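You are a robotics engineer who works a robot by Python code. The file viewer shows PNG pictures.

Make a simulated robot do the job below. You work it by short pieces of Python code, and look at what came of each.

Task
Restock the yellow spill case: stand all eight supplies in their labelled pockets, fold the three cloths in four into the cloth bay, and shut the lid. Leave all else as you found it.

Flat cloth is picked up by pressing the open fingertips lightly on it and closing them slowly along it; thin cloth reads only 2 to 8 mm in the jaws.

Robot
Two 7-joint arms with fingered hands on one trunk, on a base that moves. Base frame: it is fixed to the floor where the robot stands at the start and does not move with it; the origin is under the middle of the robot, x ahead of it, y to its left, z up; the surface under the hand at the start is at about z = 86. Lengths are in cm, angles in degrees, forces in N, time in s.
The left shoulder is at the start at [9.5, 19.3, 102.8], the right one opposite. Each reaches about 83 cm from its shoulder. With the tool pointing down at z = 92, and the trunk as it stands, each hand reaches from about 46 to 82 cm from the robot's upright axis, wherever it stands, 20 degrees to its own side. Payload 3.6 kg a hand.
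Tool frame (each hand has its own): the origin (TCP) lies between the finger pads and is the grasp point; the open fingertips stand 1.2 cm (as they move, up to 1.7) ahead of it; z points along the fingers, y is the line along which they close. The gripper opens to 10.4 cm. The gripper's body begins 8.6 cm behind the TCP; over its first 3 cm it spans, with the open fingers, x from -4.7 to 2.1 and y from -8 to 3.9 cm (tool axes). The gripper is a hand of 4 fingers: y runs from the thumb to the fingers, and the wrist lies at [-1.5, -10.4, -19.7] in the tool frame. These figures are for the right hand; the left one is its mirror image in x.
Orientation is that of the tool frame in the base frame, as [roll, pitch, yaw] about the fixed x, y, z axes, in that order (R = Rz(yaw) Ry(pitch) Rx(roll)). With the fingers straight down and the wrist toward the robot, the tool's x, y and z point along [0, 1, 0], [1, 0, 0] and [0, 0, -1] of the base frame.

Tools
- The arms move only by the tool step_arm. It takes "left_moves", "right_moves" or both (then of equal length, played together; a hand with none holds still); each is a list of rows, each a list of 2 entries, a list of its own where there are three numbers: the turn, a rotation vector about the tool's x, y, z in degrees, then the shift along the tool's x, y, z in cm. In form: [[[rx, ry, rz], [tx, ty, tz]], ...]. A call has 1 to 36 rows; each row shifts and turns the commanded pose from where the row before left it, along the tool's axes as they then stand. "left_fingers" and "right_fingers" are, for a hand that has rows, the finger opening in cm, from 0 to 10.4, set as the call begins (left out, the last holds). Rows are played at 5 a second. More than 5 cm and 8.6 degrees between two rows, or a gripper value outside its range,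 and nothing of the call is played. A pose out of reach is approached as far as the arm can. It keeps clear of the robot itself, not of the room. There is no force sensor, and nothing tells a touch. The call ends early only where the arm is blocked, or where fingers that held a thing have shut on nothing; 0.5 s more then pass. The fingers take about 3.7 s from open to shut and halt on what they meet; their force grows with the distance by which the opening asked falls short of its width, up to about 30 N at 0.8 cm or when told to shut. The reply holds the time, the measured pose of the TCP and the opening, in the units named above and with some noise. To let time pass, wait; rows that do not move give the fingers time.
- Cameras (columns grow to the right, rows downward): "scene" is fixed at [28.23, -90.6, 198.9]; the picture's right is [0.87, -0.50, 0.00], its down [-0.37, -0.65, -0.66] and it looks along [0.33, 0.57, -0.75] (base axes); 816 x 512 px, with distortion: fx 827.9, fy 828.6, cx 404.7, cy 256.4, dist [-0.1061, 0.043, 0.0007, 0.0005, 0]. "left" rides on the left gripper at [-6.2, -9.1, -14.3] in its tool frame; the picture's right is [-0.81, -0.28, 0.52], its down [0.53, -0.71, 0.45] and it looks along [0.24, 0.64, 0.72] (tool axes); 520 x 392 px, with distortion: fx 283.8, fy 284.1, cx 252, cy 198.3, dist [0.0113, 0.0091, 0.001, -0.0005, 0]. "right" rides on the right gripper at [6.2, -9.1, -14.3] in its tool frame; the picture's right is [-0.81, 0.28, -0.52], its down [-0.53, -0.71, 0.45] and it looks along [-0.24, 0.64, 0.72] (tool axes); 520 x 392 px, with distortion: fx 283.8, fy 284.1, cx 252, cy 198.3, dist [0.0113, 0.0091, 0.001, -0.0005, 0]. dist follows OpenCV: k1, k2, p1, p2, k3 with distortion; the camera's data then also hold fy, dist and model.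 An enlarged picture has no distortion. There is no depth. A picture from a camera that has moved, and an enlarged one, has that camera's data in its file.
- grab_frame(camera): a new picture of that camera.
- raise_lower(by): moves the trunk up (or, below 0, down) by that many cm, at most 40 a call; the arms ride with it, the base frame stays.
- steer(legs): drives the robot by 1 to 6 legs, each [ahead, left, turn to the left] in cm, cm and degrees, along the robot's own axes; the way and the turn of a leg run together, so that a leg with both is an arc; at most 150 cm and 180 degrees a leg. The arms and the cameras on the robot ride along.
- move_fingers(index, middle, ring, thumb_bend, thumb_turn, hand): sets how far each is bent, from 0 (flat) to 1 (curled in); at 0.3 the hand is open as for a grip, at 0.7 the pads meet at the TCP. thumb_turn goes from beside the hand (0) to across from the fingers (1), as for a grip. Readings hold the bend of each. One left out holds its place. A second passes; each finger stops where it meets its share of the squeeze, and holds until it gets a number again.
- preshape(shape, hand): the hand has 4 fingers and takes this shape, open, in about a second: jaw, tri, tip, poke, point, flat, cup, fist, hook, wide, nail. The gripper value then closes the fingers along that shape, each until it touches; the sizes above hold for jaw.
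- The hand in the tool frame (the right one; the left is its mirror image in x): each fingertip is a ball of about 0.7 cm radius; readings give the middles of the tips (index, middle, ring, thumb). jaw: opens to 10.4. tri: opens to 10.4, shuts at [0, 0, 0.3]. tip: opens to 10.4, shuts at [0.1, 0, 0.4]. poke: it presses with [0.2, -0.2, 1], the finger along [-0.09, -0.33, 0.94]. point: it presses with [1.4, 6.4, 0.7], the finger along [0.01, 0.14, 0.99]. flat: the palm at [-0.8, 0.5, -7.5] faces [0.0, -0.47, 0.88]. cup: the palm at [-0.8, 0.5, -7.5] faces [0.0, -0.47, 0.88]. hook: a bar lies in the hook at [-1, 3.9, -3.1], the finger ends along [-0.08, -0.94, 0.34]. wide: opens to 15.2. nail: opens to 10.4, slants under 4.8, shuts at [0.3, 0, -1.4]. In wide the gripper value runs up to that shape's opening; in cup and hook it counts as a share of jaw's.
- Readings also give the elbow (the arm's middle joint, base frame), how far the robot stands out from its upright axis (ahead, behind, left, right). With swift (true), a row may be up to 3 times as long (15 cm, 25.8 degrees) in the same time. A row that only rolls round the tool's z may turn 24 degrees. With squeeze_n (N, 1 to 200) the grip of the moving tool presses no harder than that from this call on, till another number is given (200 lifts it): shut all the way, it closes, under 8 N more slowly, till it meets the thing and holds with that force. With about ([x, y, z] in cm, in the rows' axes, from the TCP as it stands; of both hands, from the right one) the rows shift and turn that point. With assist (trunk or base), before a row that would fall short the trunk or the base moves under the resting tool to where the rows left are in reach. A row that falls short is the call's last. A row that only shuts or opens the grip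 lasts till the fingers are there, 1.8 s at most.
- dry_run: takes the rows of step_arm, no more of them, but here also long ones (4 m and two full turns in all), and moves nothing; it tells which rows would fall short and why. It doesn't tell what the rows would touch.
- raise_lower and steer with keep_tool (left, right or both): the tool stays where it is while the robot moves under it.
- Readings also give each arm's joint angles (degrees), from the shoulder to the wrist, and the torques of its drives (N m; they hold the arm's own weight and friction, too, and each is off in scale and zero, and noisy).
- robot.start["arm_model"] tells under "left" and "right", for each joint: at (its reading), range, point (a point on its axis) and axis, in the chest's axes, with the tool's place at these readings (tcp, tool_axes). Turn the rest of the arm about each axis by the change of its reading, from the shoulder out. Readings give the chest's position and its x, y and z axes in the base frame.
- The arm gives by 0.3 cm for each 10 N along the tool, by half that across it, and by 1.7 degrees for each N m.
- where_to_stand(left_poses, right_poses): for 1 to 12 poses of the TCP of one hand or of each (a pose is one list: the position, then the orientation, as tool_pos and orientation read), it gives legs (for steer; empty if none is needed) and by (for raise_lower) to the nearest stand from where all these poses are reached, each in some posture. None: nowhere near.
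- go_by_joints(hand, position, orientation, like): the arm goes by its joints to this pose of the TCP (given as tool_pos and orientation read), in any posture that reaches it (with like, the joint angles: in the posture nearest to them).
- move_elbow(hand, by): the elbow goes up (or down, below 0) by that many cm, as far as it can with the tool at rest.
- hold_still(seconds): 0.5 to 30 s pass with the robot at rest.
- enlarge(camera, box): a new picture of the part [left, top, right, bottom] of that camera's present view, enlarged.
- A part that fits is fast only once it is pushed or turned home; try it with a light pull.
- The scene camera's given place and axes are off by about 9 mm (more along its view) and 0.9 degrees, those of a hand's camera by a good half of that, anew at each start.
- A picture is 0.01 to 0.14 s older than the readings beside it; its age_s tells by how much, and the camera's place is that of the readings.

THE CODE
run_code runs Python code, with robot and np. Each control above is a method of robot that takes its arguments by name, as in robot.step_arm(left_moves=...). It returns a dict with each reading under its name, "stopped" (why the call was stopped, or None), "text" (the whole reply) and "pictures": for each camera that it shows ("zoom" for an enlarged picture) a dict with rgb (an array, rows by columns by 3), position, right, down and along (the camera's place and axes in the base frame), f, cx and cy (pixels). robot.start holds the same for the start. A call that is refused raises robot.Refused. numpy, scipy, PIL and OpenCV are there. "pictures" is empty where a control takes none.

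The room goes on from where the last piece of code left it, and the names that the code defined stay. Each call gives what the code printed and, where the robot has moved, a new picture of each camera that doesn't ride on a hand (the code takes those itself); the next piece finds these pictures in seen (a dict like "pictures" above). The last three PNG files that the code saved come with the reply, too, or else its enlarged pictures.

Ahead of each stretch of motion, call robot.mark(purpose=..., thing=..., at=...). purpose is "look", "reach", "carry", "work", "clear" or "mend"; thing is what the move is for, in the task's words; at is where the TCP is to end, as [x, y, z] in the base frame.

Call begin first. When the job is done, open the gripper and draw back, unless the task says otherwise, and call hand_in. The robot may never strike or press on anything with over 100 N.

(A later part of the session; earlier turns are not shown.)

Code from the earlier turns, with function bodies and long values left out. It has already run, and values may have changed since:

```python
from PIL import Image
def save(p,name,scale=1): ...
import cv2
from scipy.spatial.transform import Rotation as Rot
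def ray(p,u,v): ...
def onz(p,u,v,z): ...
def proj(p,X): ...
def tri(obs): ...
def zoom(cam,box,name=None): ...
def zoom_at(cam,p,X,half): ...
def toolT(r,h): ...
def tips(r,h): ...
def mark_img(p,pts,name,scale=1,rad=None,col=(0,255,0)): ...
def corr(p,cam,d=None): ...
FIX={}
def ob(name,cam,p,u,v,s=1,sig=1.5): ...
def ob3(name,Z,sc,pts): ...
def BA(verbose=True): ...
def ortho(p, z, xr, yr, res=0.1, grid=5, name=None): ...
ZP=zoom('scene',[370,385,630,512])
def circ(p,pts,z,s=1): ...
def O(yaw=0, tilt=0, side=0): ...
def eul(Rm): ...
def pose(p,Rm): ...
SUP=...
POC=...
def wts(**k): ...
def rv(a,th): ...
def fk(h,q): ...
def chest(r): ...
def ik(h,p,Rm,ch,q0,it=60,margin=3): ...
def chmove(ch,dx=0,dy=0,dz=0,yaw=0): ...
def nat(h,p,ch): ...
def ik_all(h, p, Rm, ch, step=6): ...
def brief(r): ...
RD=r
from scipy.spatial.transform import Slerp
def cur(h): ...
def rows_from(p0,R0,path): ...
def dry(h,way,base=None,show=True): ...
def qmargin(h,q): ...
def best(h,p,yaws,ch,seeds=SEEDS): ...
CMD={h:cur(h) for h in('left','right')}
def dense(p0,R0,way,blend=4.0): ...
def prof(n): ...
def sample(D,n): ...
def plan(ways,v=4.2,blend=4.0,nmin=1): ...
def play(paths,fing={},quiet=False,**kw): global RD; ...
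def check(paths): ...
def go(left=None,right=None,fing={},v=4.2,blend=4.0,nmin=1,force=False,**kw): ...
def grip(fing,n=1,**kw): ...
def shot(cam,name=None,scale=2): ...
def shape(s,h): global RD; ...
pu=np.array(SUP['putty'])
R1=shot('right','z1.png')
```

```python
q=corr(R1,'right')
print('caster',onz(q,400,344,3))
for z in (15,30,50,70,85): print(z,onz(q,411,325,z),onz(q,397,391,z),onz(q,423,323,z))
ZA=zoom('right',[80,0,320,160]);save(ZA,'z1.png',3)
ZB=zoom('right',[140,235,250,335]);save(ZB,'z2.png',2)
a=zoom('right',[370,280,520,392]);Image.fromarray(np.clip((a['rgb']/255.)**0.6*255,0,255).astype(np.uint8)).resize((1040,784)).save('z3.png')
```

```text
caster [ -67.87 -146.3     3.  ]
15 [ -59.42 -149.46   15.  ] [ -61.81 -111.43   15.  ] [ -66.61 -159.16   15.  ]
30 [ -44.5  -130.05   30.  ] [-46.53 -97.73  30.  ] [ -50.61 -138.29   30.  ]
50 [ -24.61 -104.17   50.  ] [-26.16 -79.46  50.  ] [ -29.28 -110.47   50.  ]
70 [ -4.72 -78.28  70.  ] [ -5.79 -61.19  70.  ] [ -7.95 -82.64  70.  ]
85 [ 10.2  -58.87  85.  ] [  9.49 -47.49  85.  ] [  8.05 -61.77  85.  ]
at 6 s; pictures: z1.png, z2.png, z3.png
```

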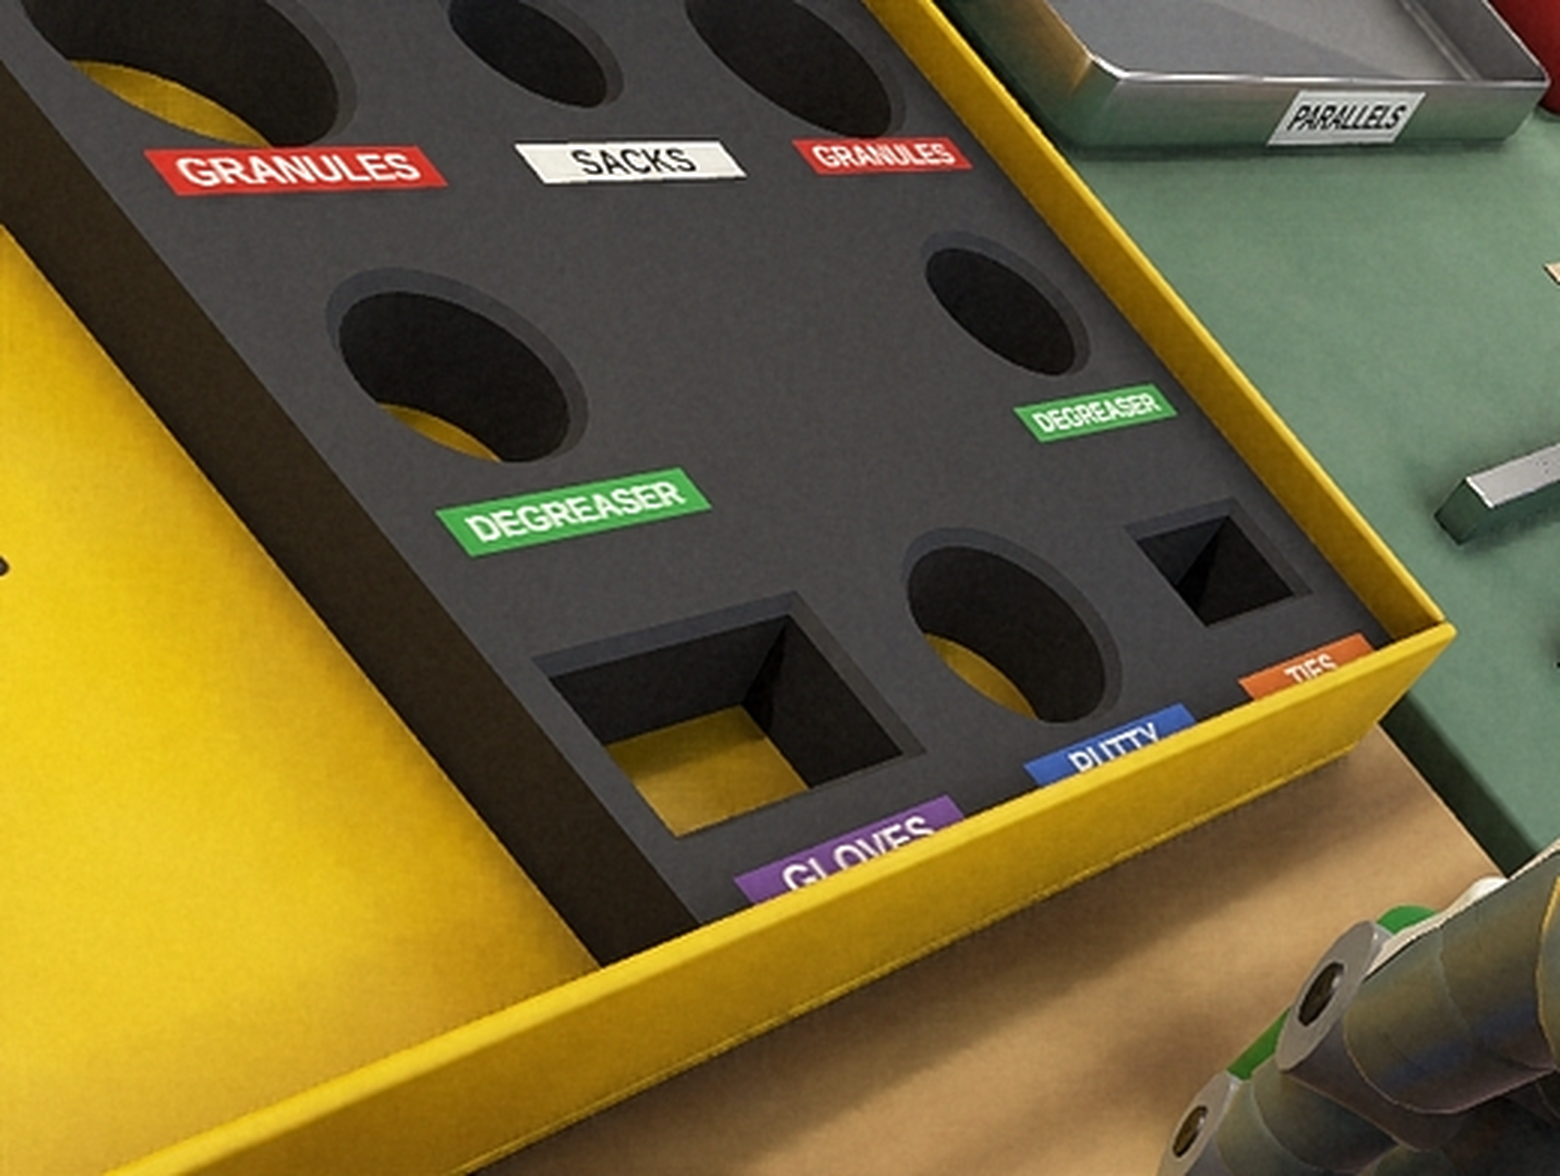

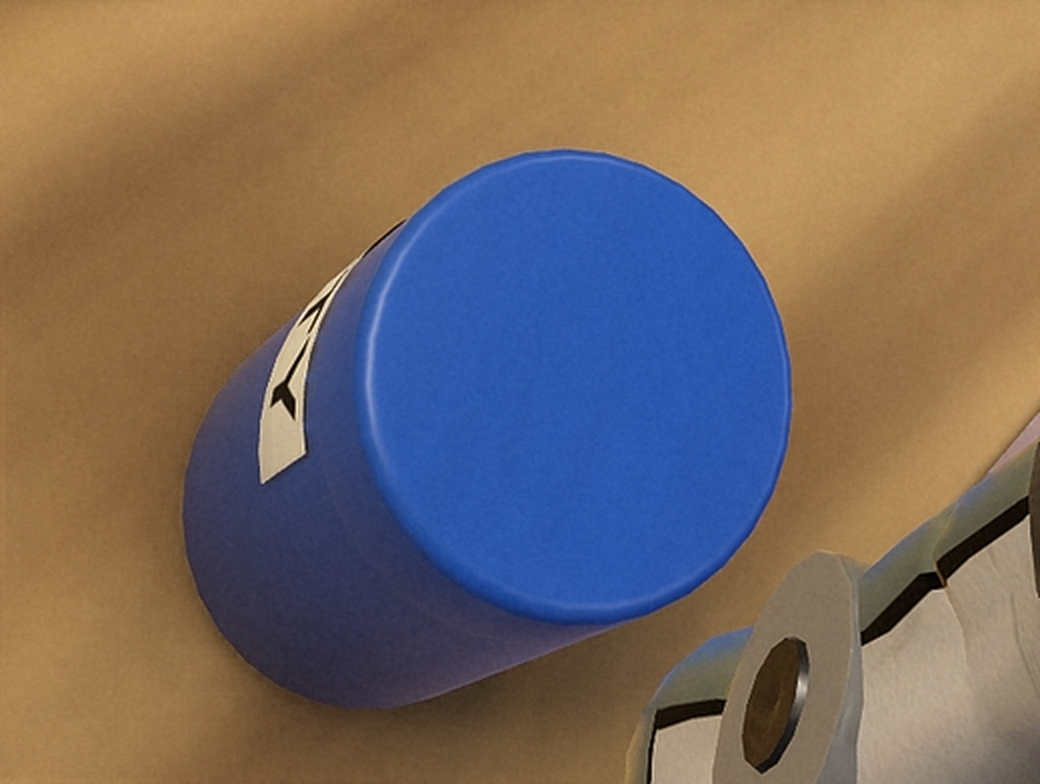

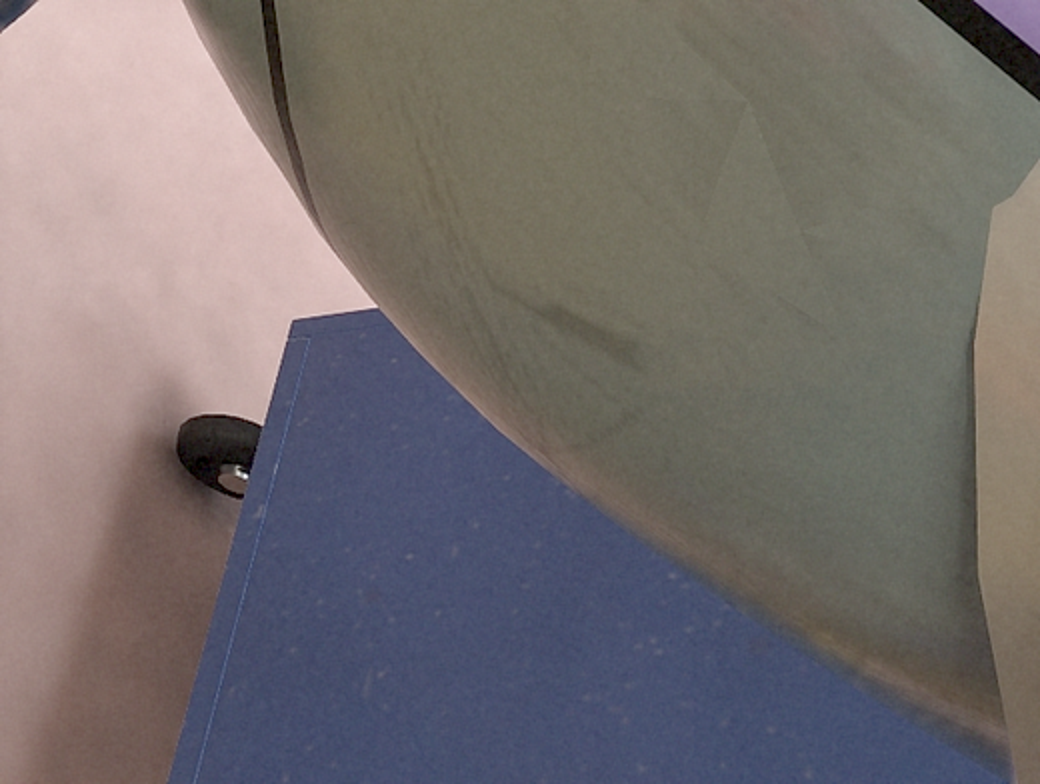

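```python
for n,uv in [('lgTL',(143,150)),('lgBL',(178,196)),('lgTR',(418,146)),('lgBR',(448,186)),('ldTL',(436,510)),('ldBL',(472,557)),('ldTR',(680,467)),('ldBR',(712,508)),('lsTL',(513,143)),('lsBL',(543,183)),('lvTL',(733,879)),('lvTR',(947,795))]:
    ob(n,'right',ZA,*uv,3,1.0)
ob('lsTR','right',ZA,717,140,3,1);ob('lsBR','right',ZA,747,176,3,1)
ob('lsTR','scene',ZP,1135,911,2,.7);ob('lsBR','scene',ZP,1097,935,2,.7)
ob('blueTop','right',ZB,574,384,2,4)
tr=tips(RD,'right')
FIX['ri2']=tr[0];ob('ri2','right',R1,519,381,2,6);FIX['rm2']=tr[1];ob('rm2','right',R1,559,406,2,6)
PT=BA(False)
for n in('gAb','gA','gB','gC','gD','lgTL','lsBR','lvTL','blueTop','txtA','caseFL','caseBL','greenTop','red1Top','red2Top'):print(n,PT[n])
zf=PT['lgTL'][2];ZTAB=PT['gAb'][2]
q=corr(ZA,'right')
print('D1',circ(q,[(325,305),(400,267),(520,315),(589,410),(520,463),(400,420)],zf,3))
print('D2',circ(q,[(921,258),(960,230),(1040,275),(1090,350),(1055,376),(975,340)],zf,3))
print('P',circ(q,[(902,570),(960,527),(1060,575),(1122,680),(1070,723),(965,675)],zf,3))
print('G2',circ(q,[(686,5),(750,85),(865,137),(907,105),(860,20)],zf,3))
print('S',circ(q,[(446,15),(500,72),(590,108),(623,78),(575,10)],zf,3))
print('T',[onz(q,u/3,v/3,zf) for u,v in[(1123,527),(1232,497),(1312,594),(1206,628)]])
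print('GL',[onz(q,u/3,v/3,zf) for u,v in[(530,660),(795,591),(926,753),(678,838)]])
q=corr(ZB,'right')
print('putty top',circ(q,[(358,390),(560,149),(791,400),(590,624),(440,195),(720,568),(420,553),(720,220)],PT['blueTop'][2]-.15,2))
print('putty bot',circ(q,[(183,510),(215,400),(220,635),(300,695),(385,708)],ZTAB+.15,2))
q=corr(ZP,'scene')
print('G1',circ(q,[(805,440),(925,326),(1075,460),(950,567),(1030,365),(850,525)],zf,2))
print('D1',circ(q,[(523,615),(625,520),(740,622),(635,718)],zf,2))
print('S',circ(q,[(1072,722),(1155,648),(1259,745),(1175,821)],zf,2))
print('GL',[onz(q,uv[0]/2,uv[1]/2,zf) for uv in [(146,727),(308,637),(471,880),(306,976)]])
```

```text
scene [-0.09  0.02 -0.99  0.04 -0.15 -0.14] +- [0.35 0.31 0.42 0.15 0.17 0.14]
left [ 0.73 -0.24  0.08  0.28  0.66 -0.16] +- [0.18 0.17 0.18 0.2  0.21 0.15]
right [ 0.13  0.12  0.62 -0.19 -0.38 -0.03] +- [0.08 0.08 0.11 0.14 0.15 0.14]
gAb [76.38 -8.87 86.03]
gA [76.33 -8.88 93.99]
gB [ 77.82 -12.04  93.98]
gC [83.33 -9.47 93.98]
gD [81.84 -6.28 93.98]
lgTL [ 70.34 -42.45  89.7 ]
lsBR [ 69.63 -57.49  89.7 ]
lvTL [ 52.37 -42.91  89.66]
blueTop [ 38.17 -30.75  92.56]
txtA [ 63.75 -21.4   86.43]
caseFL [ 50.27 -16.56  90.96]
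caseBL [ 77.86 -15.92  90.98]
greenTop [55.35  5.45 95.  ]
red1Top [42.83  8.86 93.78]
red2Top [42.58 -2.31 93.79]
D1 (array([ 64.7 , -45.63]), np.float64(5.12), array([ 0.01,  0.01, -0.02,  0.01,  0.01, -0.02]))
D2 (array([ 65.14, -63.14]), np.float64(5.06), array([-0.04,  0.08, -0.08,  0.04, -0.01,  0.01]))
P (array([ 55.96, -54.64]), np.float64(5.69), array([ 0.03,  0.03, -0.06,  0.03,  0.03, -0.07]))
G2 (array([ 74.36, -63.24]), np.float64(6.76), array([-0.13,  0.13,  0.02, -0.14,  0.11]))
S (array([ 73.95, -54.28]), np.float64(4.33), array([-0.02,  0.  ,  0.04, -0.05,  0.03]))
T [array([ 57.78, -60.75,  89.7 ]), array([ 57.94, -65.93,  89.7 ]), array([ 54.48, -65.98,  89.7 ]), array([ 54.43, -60.8 ,  89.7 ])]
GL [array([ 57.78, -42.24,  89.7 ]), array([ 58. , -49.3,  89.7]), array([ 53.54, -49.37,  89.7 ]), array([ 53.46, -42.42,  89.7 ])]
putty top (array([ 38.12, -30.99]), np.float64(4.9), array([-0.03,  0.02, -0.  ,  0.  , -0.01, -0.01,  0.03, -0.01]))
putty bot (array([ 38.15, -30.83]), np.float64(4.82), array([-0.01,  0.  ,  0.01, -0.01,  0.  ]))
G1 (array([ 73.72, -45.48]), np.float64(6.5), array([ 0.01,  0.02, -0.01,  0.04, -0.01, -0.04]))
D1 (array([ 64.75, -45.68]), np.float64(5.11), array([-0.,  0., -0.,  0.]))
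S (array([ 73.93, -54.27]), np.float64(4.32), array([-0.01,  0.01, -0.01,  0.01]))
GL [array([ 53.45, -42.49,  89.7 ]), array([ 57.87, -42.37,  89.7 ]), array([ 58.05, -49.42,  89.7 ]), array([ 53.65, -49.54,  89.7 ])]
at 6 s; pictures: none, as the robot has not moved
```

```python
POC={'G1':(73.72,-45.48),'G2':(74.15,-63.05),'S':(73.93,-54.27),'D1':(64.73,-45.66),'D2':(65.15,-63.2),'GL':(55.73,-45.9),'P':(55.96,-54.66),'T':(56.16,-63.39)}
pu=np.array([38.15,-30.85])
robot.mark(purpose='reach',thing='putty',at=[38.15,-30.85,91.4])
go(right=[((*pu,91.4),O(-65))],v=3,fing={'right':6.6})
grip({'right':3.8},squeeze_n=10)
print(RD['right_fingertips'])
R2=shot('right','z1.png')
```

```text
right at [ 38.12 -30.83  91.46] err [-0.03  0.02  0.06] ang 0.2 w 6.59 q [ -17  132   20  140 -117   79  -29] elb [24.2, -41.7, 130.8]
right at [ 38.13 -30.85  91.43] err [-0.02  0.    0.03] ang 0.2 w 4.14 q [ -17  132   20  140 -118   79  -29] elb [24.2, -41.7, 130.8]
[[0.86, 2.83, 0.42], [-0.89, 2.8, 0.42], [-2.57, -0.68, -6.06], [0.05, -2.93, 0.3]]
at 9 s; pictures: scene, z1.png
```

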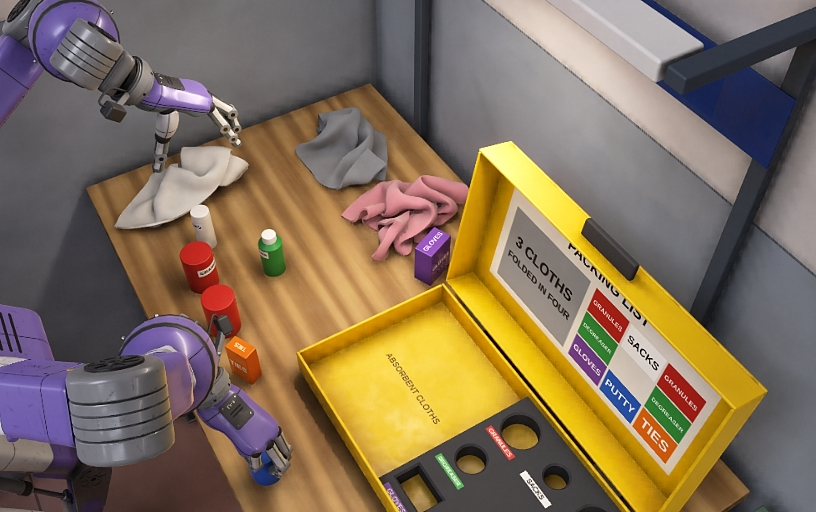

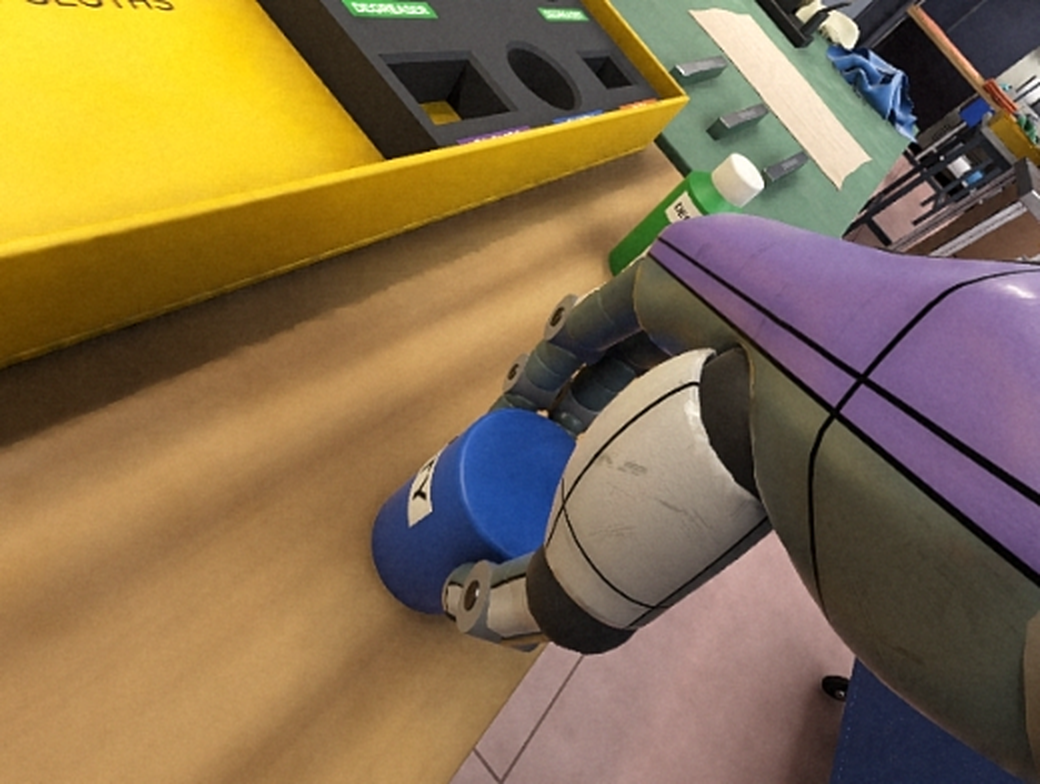

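```python
def ring(c,d,z,n=48):
    a=np.linspace(0,2*np.pi,n);return np.c_[c[0]+d/2*np.cos(a),c[1]+d/2*np.sin(a),np.full(n,z)]
def rect(c,l,w,ang,z):
    a=np.radians(ang);u=np.array([np.cos(a),np.sin(a)]);v=np.array([-u[1],u[0]])
    return np.array([[*(np.array(c)+i*l/2*u+j*w/2*v),z] for i,j in((1,1),(1,-1),(-1,-1),(-1,1),(1,1))])
def draw(p,curves,name,scale=2,cols=[(0,255,0),(255,255,0),(255,0,255),(0,255,255)]):
    im=np.array(Image.fromarray(p['rgb']).resize((int(p['rgb'].shape[1]*scale),int(p['rgb'].shape[0]*scale)),Image.LANCZOS))
    for i,c in enumerate(curves):
        uv=(proj(p,c)+0.5)*scale-0.5
        cv2.polylines(im,[np.round(uv*16).astype(np.int32)],False,cols[i%len(cols)],1,cv2.LINE_AA,4)
    Image.fromarray(im).save(name)
def zoom_on(cam,X,halfcm):
    p=corr(robot.grab_frame(camera=cam)['pictures'][cam],cam)
    dep=(np.array(X)-p['position'])@p['along']
    return corr(zoom_at(cam,p,np.array(X,float),max(halfcm*p['f']/dep,p['rgb'].shape[1]/12)),cam)
robot.mark(purpose='carry',thing='putty',at=[*POC['P'],91.9])
P_=np.array(POC['P'])
go(right=[((*pu,99.5),O(-65)),((*P_,99.5),O(-65)),((*P_,96.0),O(-65))],blend=3)
z=zoom_on('right',(*P_,92),8)
draw(z,[ring(P_,4.85,90.7),ring(P_,4.85,97.0),ring(P_,5.75,89.7)],'z1.png')
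print(RD['right_fingertips'])
```

```text
right at [ 56.   -54.7   96.07] err [ 0.04 -0.04  0.07] ang 0.2 w 4.14 q [-23 127  20  76 -98  54 -92] elb [23.8, -43.7, 127.4]
[[0.86, 2.83, 0.42], [-0.89, 2.8, 0.42], [-2.51, -0.52, -6.59], [0.05, -2.93, 0.3]]
at 12 s; pictures: scene, z1.png
```

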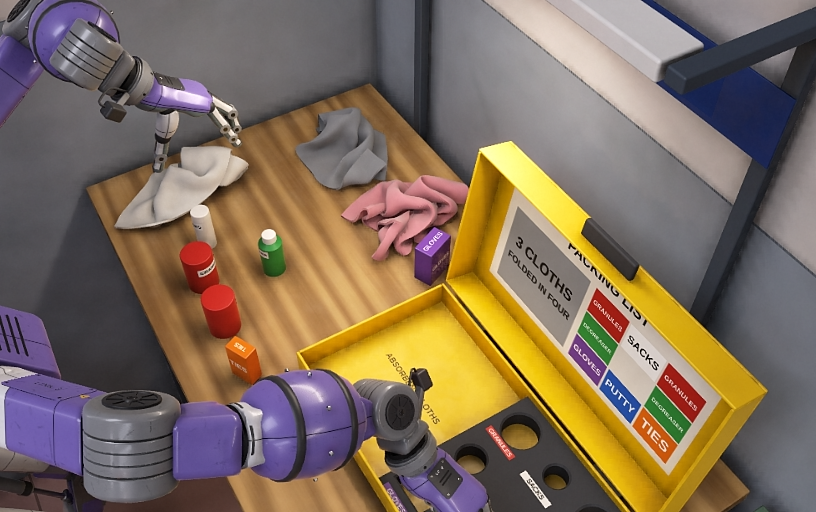

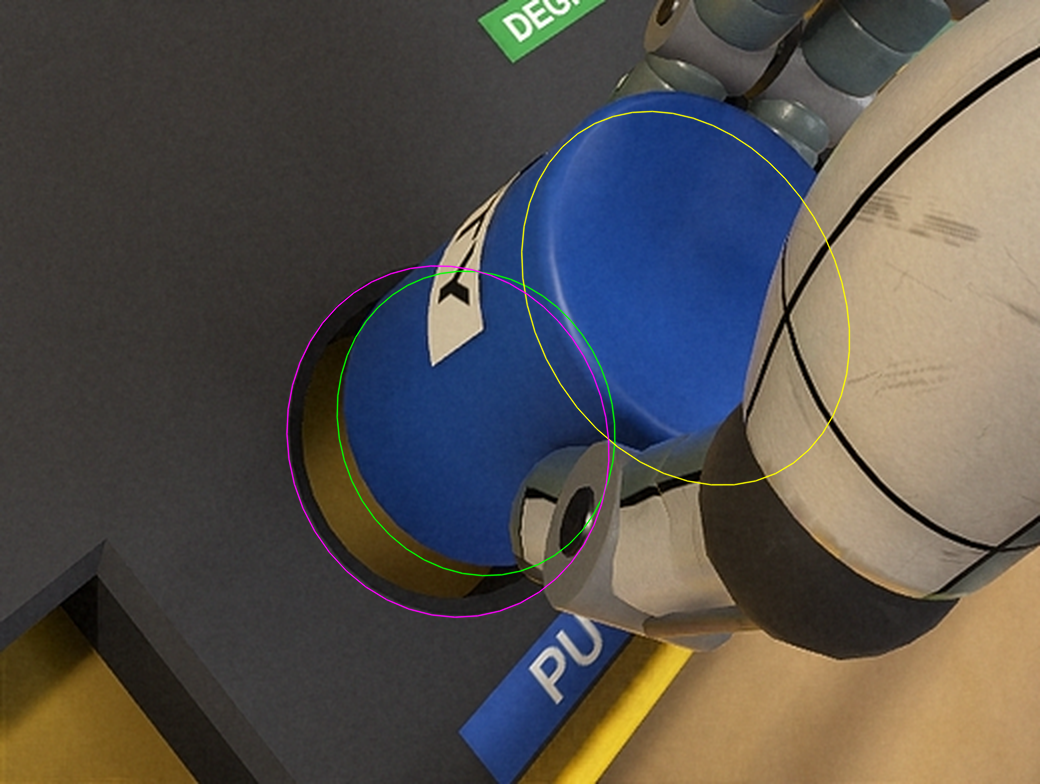

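```python
d=-0.12*O(-65)[:2,1]
go(right=[((*(P_+d),95),O(-65)),((*(P_+d),91.85),O(-65))],v=1.5)
z=zoom_on('right',(*P_,92),8);draw(z,[ring(P_,4.85,92.85),ring(P_,5.75,89.7)],'z1.png')
ZT_=corr(zoom('scene',[190,300,326,400]),'scene');draw(ZT_,[rect((42.2,-13.25),4.5,2.6,-62.9,93.0),rect((42.2,-13.25),4.5,2.6,-62.9,86.0),ring(SUP['red2'],5.5,94),ring(SUP['red2'],5.5,86)],'z2.png',1.5)
```

```text
right at [ 55.94 -54.62  91.94] err [ 0.03 -0.07  0.09] ang 0.2 w 4.14 q [ -29  128   20   76 -101   50  -87] elb [25.0, -43.4, 125.8]
at 13 s; pictures: scene, z1.png, z2.png
```

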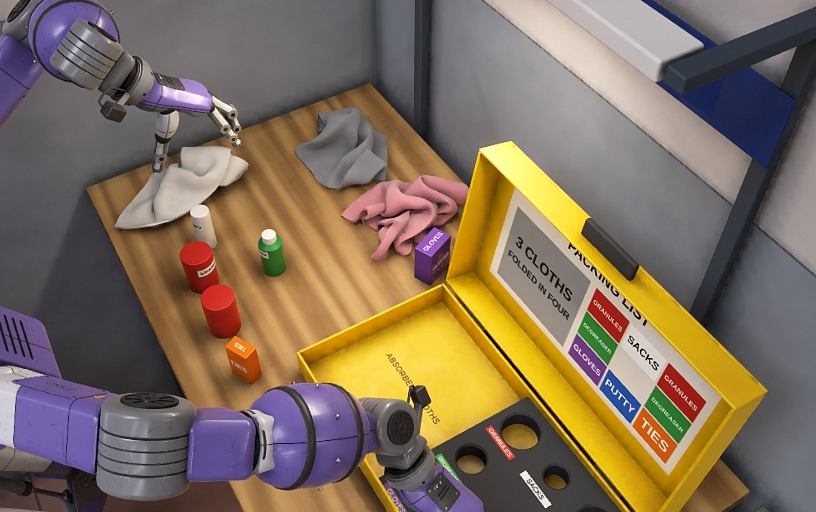

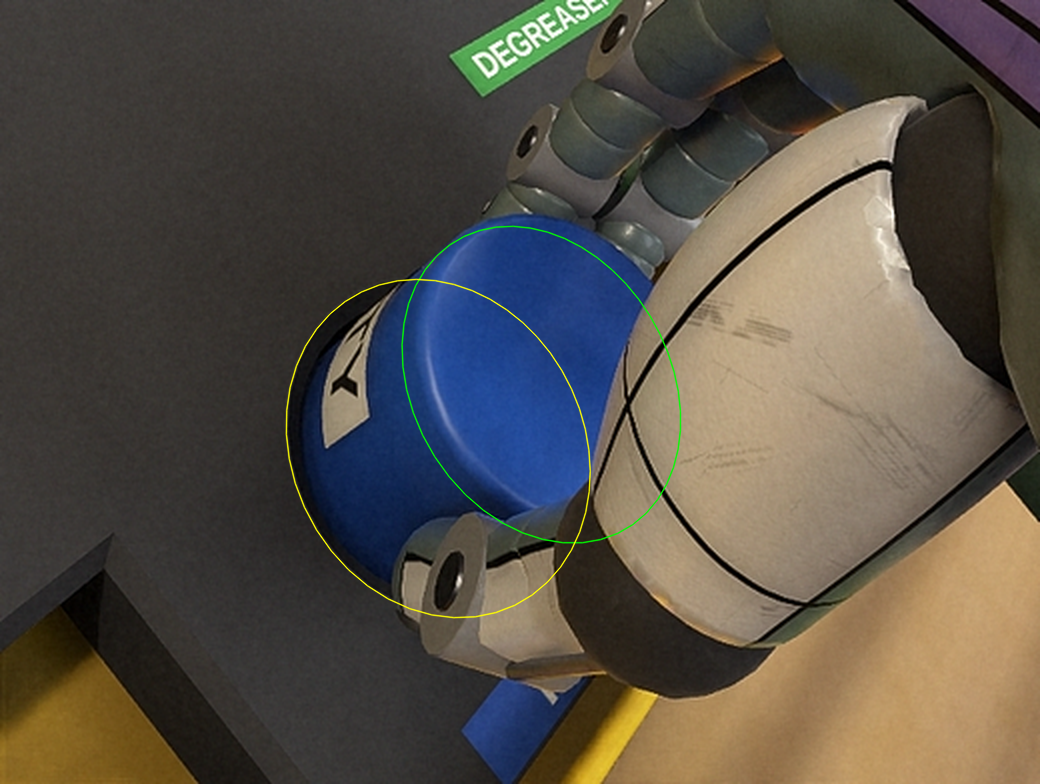

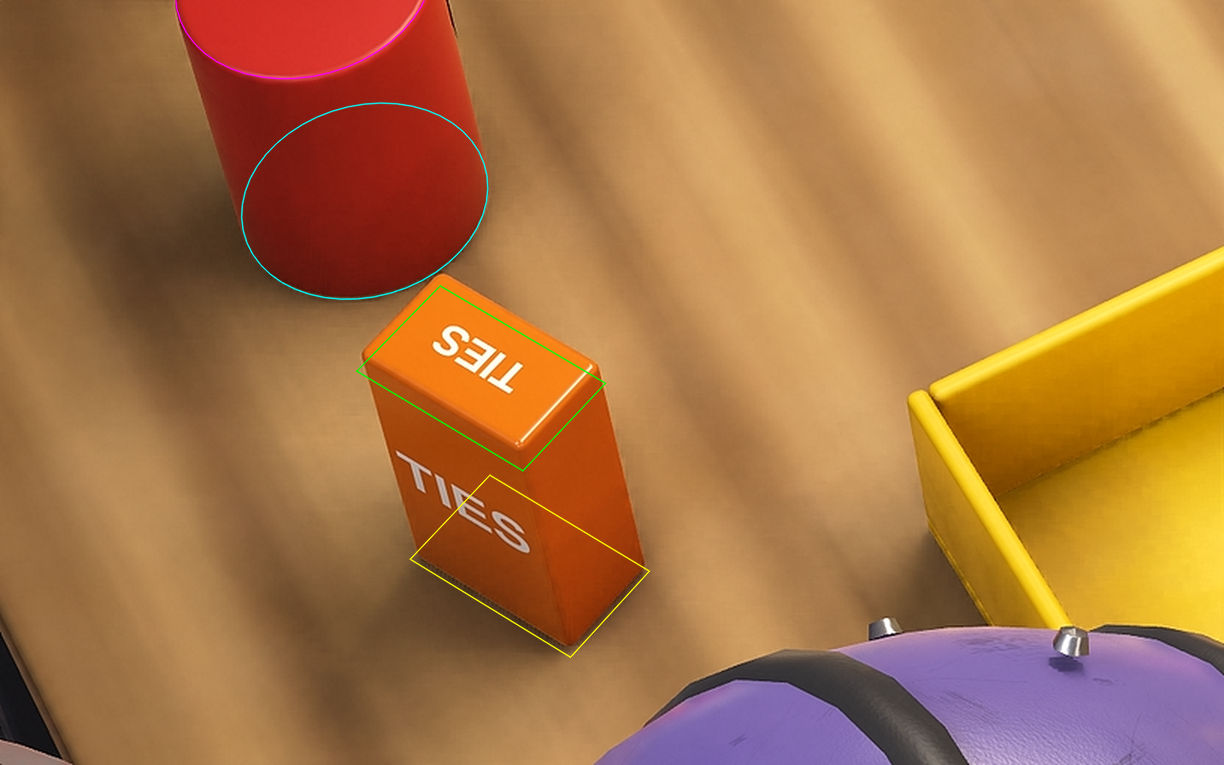

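```python
tp=[onz(ZT_,u/1.5,v/1.5,93.45) for u,v in[(441,271),(601,368),(522,455),(360,353)]]
print(np.array(tp),np.mean(tp,0));print([onz(ZT_,u/1.5,v/1.5,86.0) for u,v in[(416,555),(570,651),(646,568)]])
a=(tp[1]-tp[0])+(tp[2]-tp[3]);print(np.degrees(np.arctan2(a[1],a[0])))
ti=np.mean(tp,0)[:2];yt=np.degrees(np.arctan2(a[1],a[0]))+90
robot.mark(purpose='clear',thing='putty',at=[*P_,100])
grip({'right':6.2})
robot.mark(purpose='reach',thing='ties',at=[*ti,92.0])
go(right=[((*P_,101),O(-65)),((*ti,101),O(yt)),((*ti,97),O(yt))],fing={'right':5.0},blend=3) if False else None
paths=plan({'right':[((*P_,101),O(-65)),((*ti,101),O(yt)),((*ti,97),O(yt))]},blend=3);print(check(paths),len(paths['right']))
dry('right',[((*P_,101),O(-65)),((*ti,101),O(yt)),((*ti,92),O(yt)),((*ti,101),O(yt))])
```

```text
[[ 42.44 -10.67  93.45]
 [ 44.39 -14.61  93.45]
 [ 42.14 -15.82  93.45]
 [ 40.2  -11.8   93.45]] [ 42.29 -13.22  93.45]
[array([ 40.17, -11.82,  86.  ]), array([ 42.12, -15.72,  86.  ]), array([ 44.36, -14.58,  86.  ])]
-63.891590443950356
right at [ 55.89 -54.57  91.92] err [-0.02 -0.02  0.07] ang 0.2 w 6.22 q [ -29  128   20   76 -101   50  -87] elb [25.0, -43.4, 125.8]
True 17
right every row is in reach
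at 14 s; pictures: scene
```

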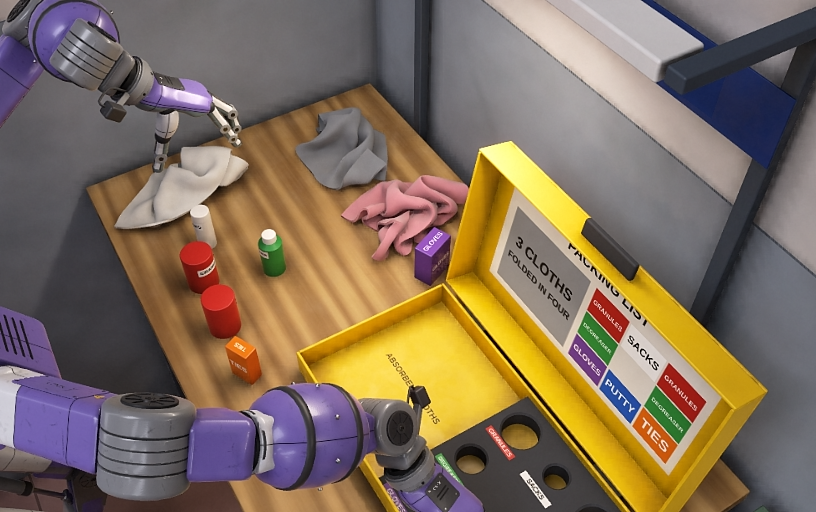

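```python
ti=np.array([42.27,-13.2])
go(right=[((*P_,101),O(-65)),((*ti,101),O(yt)),((*ti,92.0),O(yt))],blend=3)
grip({'right':1.5},squeeze_n=8)
print(RD['right_fingertips'])
z=zoom_on('right',(*ti,91),8);draw(z,[rect(ti,4.4,2.55,yt-90,93.45),rect(ti,4.4,2.55,yt-90,86)],'z1.png')
```

```text
right at [ 42.24 -13.17  92.06] err [-0.03  0.03  0.06] ang 0.2 w 6.25 q [ -28  130   36  138 -140   42  -97] elb [25.8, -42.1, 127.6]
right at [ 42.32 -13.22  92.04] err [ 0.05 -0.02  0.04] ang 0.2 w 2.22 q [ -28  130   36  138 -140   42  -97] elb [25.7, -42.1, 127.6]
[[0.92, 1.67, 0.38], [-0.88, 1.57, 0.42], [-2.43, -0.74, -6.03], [0.06, -2.07, 0.28]]
at 20 s; pictures: scene, z1.png
```

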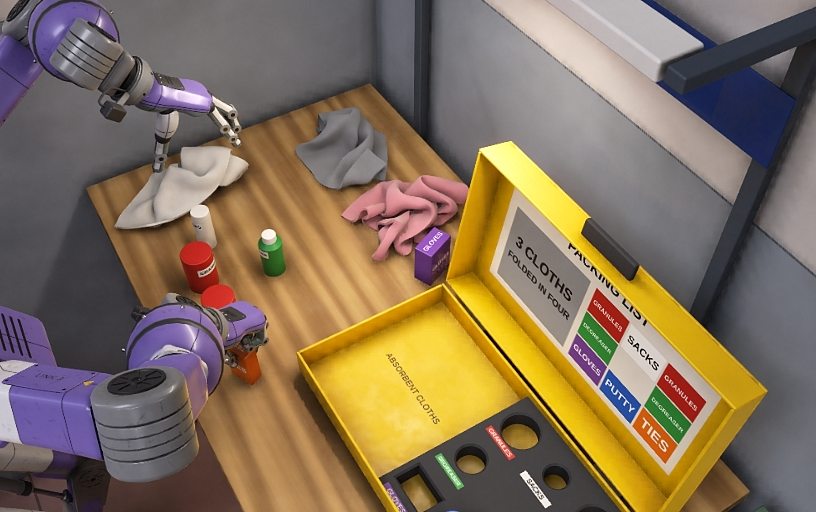

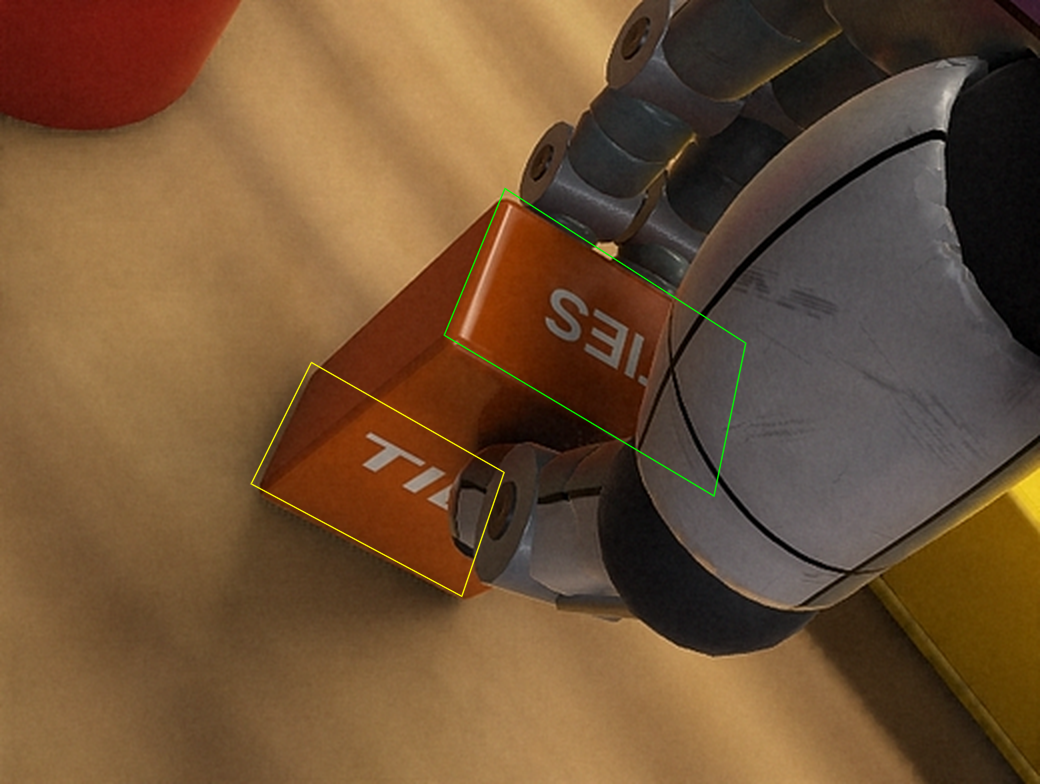

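```python
T_=np.array(POC['T'])+np.array([0.13,0.08])
dry('right',[((*ti,101),O(yt)),((*T_,101),O(1.4)),((*T_,92.45),O(1.4))])
r2=np.array([42.68,-2.3])
for y in(-20,-35,-50):
    dry('left',[((*r2,101),O(y)),((*r2,92.3),O(y))])
    print(ik('left',(*r2,92.3),O(y),chest(RD),RD['left_joint angles'])[2][3])
```

```text
right right hand would fall short: row 2, 3 (row 2: joint 7 at its end (1 is at the shoulder); short by 23.9 cm and 11.0 degrees; another posture of the arm reaches the last pose; with assist the robot looks for a place from which the rows are in reach)
left every row is in reach
[ 35.39  31.55 112.85]
left every row is in reach
[ 33.9   33.82 110.88]
left every row is in reach
[ 32.82  35.21 109.83]
at 20 s; pictures: scene
```

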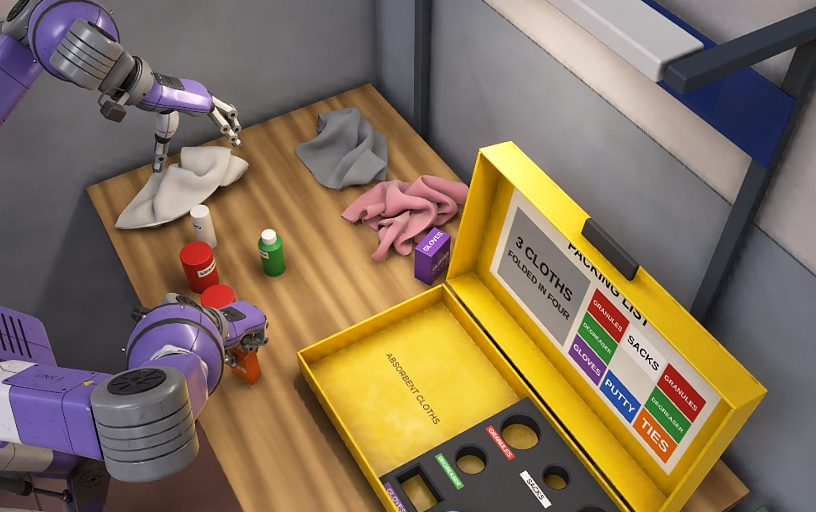

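```python
robot.mark(purpose='carry',thing='ties',at=[48,-25,104])
go(right=[((*ti,101),O(yt)),((48,-25,104),O(12))])
shape('tri','left')
robot.mark(purpose='reach',thing='granules',at=[*r2,92.3])
go(left=[((*r2,101),O(-15))],fing={'left':7.5})
L1=shot('left');draw(corr(L1,'left'),[ring(r2,5.5,94),ring(SUP['red1'],5.5,94),ring(SUP['green1'],2.55,95),ring(SUP['green1'],4.2,86)],'z1.png')
print(RD['left_fingertips'])
```

```text
right at [ 48.   -25.08 104.07] err [ 0.   -0.08  0.07] ang 0.3 w 2.26 q [   6  122   20  124  -95   40 -133] elb [15.9, -45.2, 132.5]
left tri 10.21 [[-0.86, 5.82, 0.27], [0.94, 5.85, 0.35], [2.51, -0.69, -5.14], [0.0, -5.96, 0.27]] [0.31, 0.3, 0.93, 0.3, 0.97]
left at [ 42.65  -2.27 101.07] err [-0.03  0.03  0.07] ang 0.2 w 7.47 q [126  27 -90 128  61 -87  88] elb [35.9, 30.7, 121.2]
[[-0.77, 4.5, 0.41], [0.81, 4.38, 0.44], [2.48, -0.73, -5.5], [-0.06, -4.43, 0.24]]
at 25 s; pictures: scene, z1.png
```

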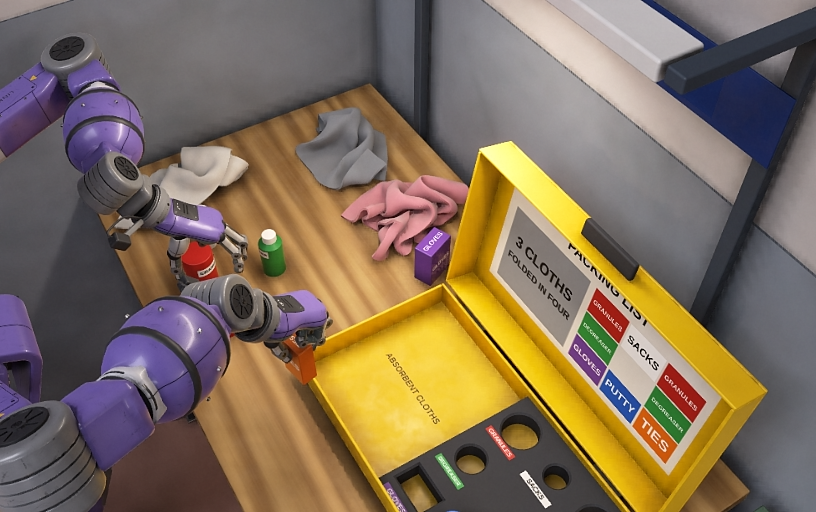

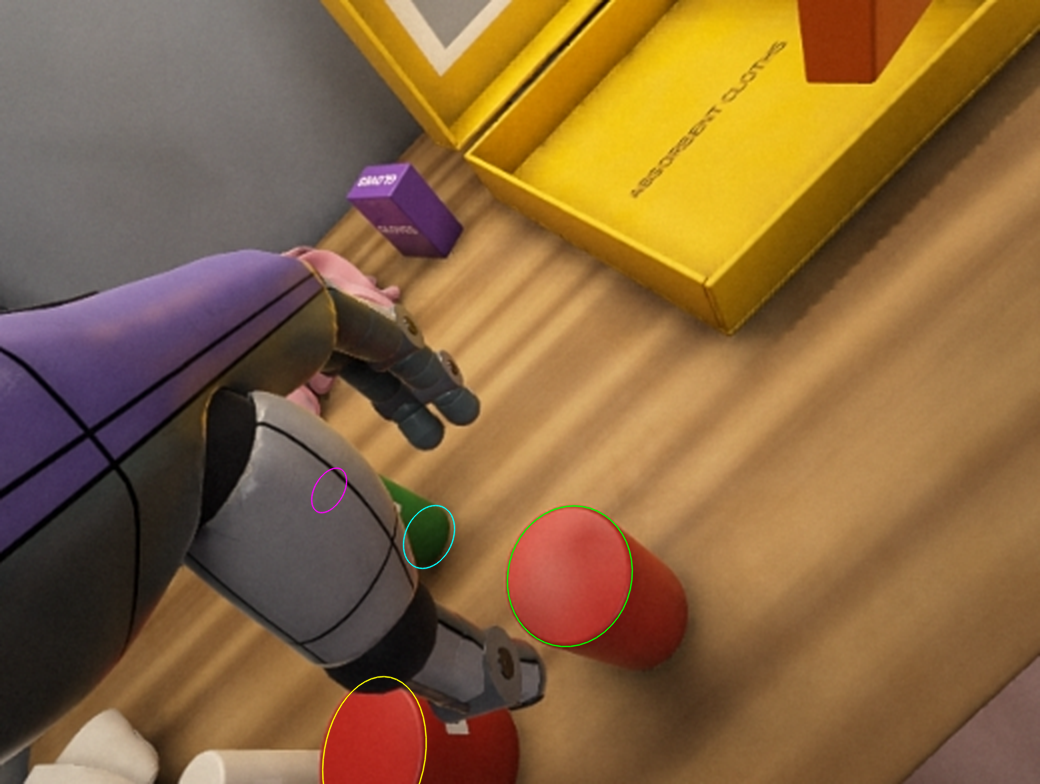

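```python
tl=tips(RD,'left')
FIX['li2']=tl[0];ob('li2','left',L1,461,406,2,6);FIX['lm2']=tl[1];ob('lm2','left',L1,424,429,2,6)
for n,uv in[('grBL',(445,75)),('txtA',(634,198)),('gA',(394,198)),('gB',(411,163)),('gD',(345,196)),('gAb',(446,258)),('gBb',(463,228)),('caseFLb',(731,335)),('caseBL',(465,154))]: ob(n,'left',L1,*uv,2,3)
ob('red2Top','left',L1,570,575,2,5)
PT=BA(False)
go(left=[((*r2,92.3),O(-15))],v=3)
grip({'left':4.3},squeeze_n=12)
print(RD['left_fingertips'])
robot.mark(purpose='carry',thing='granules',at=[*POC['G2'],92.75])
go(left=[((*r2,103),O(-15)),((50,3,105),O(-15))])
for B in [(5,-44,-15),(6,-45,-16)]:
    print(B)
    dry('left',[((*POC['G2'],102),O(-25)),((*POC['G2'],92.7),O(-25)),((*POC['G2'],102),O(-25)),((*SUP['red1'],102),O(45)),((*SUP['red1'],92),O(45)),((*SUP['sacks'],102),O(45)),((*SUP['sacks'],93),O(45)),((*SUP['gloves'],102),O(25)),((*SUP['gloves'],92),O(25))],B)
    dry('right',[((*POC['T'],102),O(1.4)),((*POC['T'],92.4),O(1.4)),((*SUP['green2'],102),O(0)),((*SUP['green2'],92),O(0)),((*POC['D2'],102),O(0)),((*POC['D2'],92),O(0))],B)
```

```text
scene [-0.05  0.06 -0.85  0.06 -0.19 -0.15] +- [0.34 0.29 0.36 0.14 0.16 0.13]
left [ 0.84 -0.15  0.09  0.39  0.62 -0.21] +- [0.11 0.11 0.16 0.18 0.16 0.11]
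right [ 0.13  0.12  0.64 -0.18 -0.4   0.  ] +- [0.08 0.08 0.1  0.13 0.14 0.11]
left at [42.72 -2.32 92.42] err [ 0.04 -0.02  0.12] ang 0.2 w 7.47 q [116  26 -99 128  45 -83  91] elb [36.2, 30.4, 115.8]
left at [42.71 -2.31 92.41] err [ 0.03 -0.01  0.11] ang 0.2 w 4.85 q [116  26 -99 128  46 -83  92] elb [36.2, 30.4, 115.8]
[[-0.89, 3.12, 0.42], [0.87, 3.09, 0.36], [2.5, -0.72, -5.97], [0.04, -3.31, 0.26]]
left at [ 50.06   3.06 105.1 ] err [0.06 0.06 0.1 ] ang 0.3 w 4.77 q [127  36 -86 117  67 -81  68] elb [33.6, 35.2, 121.7]
(5, -44, -15)
left every row is in reach
right right hand would fall short: row 3, 4, 5, 6 (row 3: joint 2 at its end (1 is at the shoulder); short by 3.4 cm and 0.0 degrees; another posture of the arm reaches the last pose; with assist the robot looks for a place from which the rows are in reach)
(6, -45, -16)
left every row is in reach
right right hand would fall short: row 3, 4, 5, 6 (row 3: joint 2 at its end (1 is at the shoulder); short by 7.2 cm and 0.0 degrees; another posture of the arm reaches the last pose; with assist the robot looks for a place from which the rows are in reach)
at 29 s; pictures: scene
```

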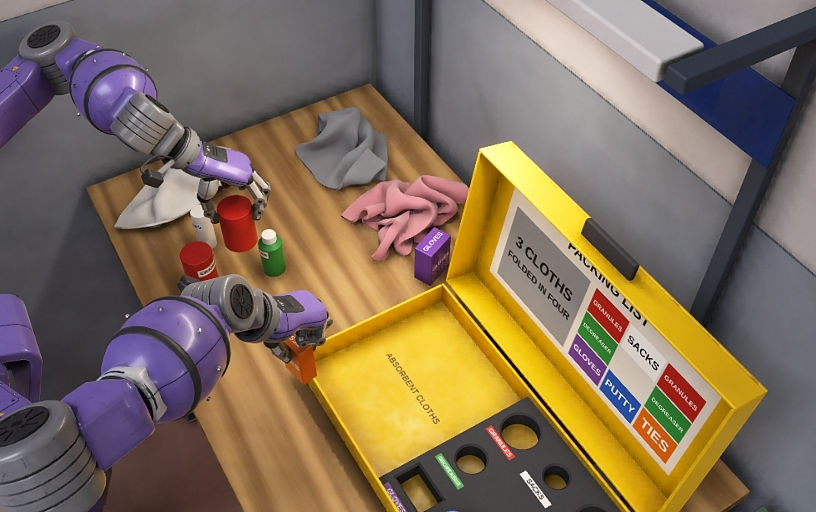

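```python
for B in [(5,-44,-15),(5,-42,-13),(7,-42,-10),(6,-44,-10)]:
    print(B)
    dry('left',[((*POC['G2'],102),O(-25)),((*POC['G2'],92.7),O(-25)),((*POC['G2'],102),O(-25)),((*SUP['red1'],102),O(45)),((*SUP['red1'],92),O(45)),((*SUP['sacks'],102),O(45)),((*SUP['sacks'],93),O(45)),((*SUP['gloves'],102),O(25)),((*SUP['gloves'],92),O(25))],B)
    for y in(25,50):
        dry('right',[((*POC['T'],102),O(1.4)),((*POC['T'],92.4),O(1.4)),((*POC['T'],102),O(1.4)),((*SUP['green2'],102),O(y)),((*SUP['green2'],92),O(y)),((*POC['D2'],102),O(0)),((*POC['D2'],92),O(0))],B)
```

```text
(5, -44, -15)
left every row is in reach
right right hand would fall short: row 6, 7 (row 6: joint 2 at its end (1 is at the shoulder); short by 8.2 cm and 8.0 degrees; another posture of the arm reaches the last pose; with assist the robot looks for a place from which the rows are in reach)
right right hand would fall short: row 6, 7 (row 6: joint 2 at its end (1 is at the shoulder); short by 6.9 cm and 13.0 degrees; another posture of the arm reaches the last pose; with assist the robot looks for a place from which the rows are in reach)
(5, -42, -13)
left every row is in reach
right right hand would fall short: row 6, 7 (row 6: joint 2 at its end (1 is at the shoulder); short by 1.8 cm and 2.0 degrees; another posture of the arm reaches the last pose; with assist the robot looks for a place from which the rows are in reach)
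right right hand would fall short: row 6, 7 (row 6: joint 2 at its end (1 is at the shoulder); short by 1.5 cm and 3.0 degrees; another posture of the arm reaches the last pose; with assist the robot looks for a place from which the rows are in reach)
(7, -42, -10)
left every row is in reach
right right hand would fall short: row 5 (row 5: joint 4 at its end (1 is at the shoulder); short by 8.8 cm and 0.0 degrees; another posture of the arm reaches the last pose; with assist the robot looks for a place from which the rows are in reach)
right every row is in reach
(6, -44, -10)
left every row is in reach
right every row is in reach
right every row is in reach
at 29 s; pictures: scene
```

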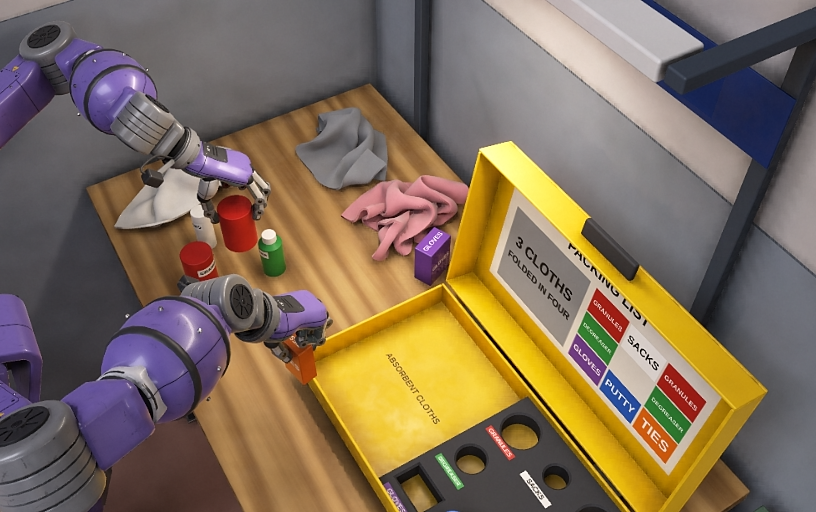

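```python
def sync():
    for h in('left','right'): CMD[h]=cur(h)
RD=robot.steer(legs=[[6,-44,0],[0,0,-10]]);brief(RD);sync()
print(RD['chest position'],RD['stands out'])
R3=shot('right');L3=shot('left')
cv=[ring(POC[k],d,89.7) for k,d in(('G1',6.5),('G2',6.5),('S',4.3),('D1',5.1),('D2',5.1),('P',5.7))]+[rect(POC['GL'],7.05,4.45,91.4,89.7),rect(POC['T'],5.2,3.4,91.4,89.7)]
draw(corr(L3,'left'),cv,'z1.png');draw(corr(R3,'right'),cv,'z2.png')
```

```text
t 34.1 stopped None base [5.94, -44.21, -10.4]
left [55.61, -50.1, 105.12] [-179.9, -0.1, 64.6] w 4.77 tri q [126.6, 35.8, -85.6, 117.0, 66.7, -80.8, 68.1] elb [45.1, -15.6, 121.7]
right [48.54, -77.34, 104.06] [179.8, 0.0, 91.9] w 2.18 tri q [6.2, 122.1, 20.1, 124.6, -95.1, 40.2, -133.2] elb [13.3, -91.4, 132.5]
[10.9, -45.05, 118.24] [57.0, 26.0, 41.0, 53.0]
at 34 s; pictures: scene, z1.png, z2.png
```

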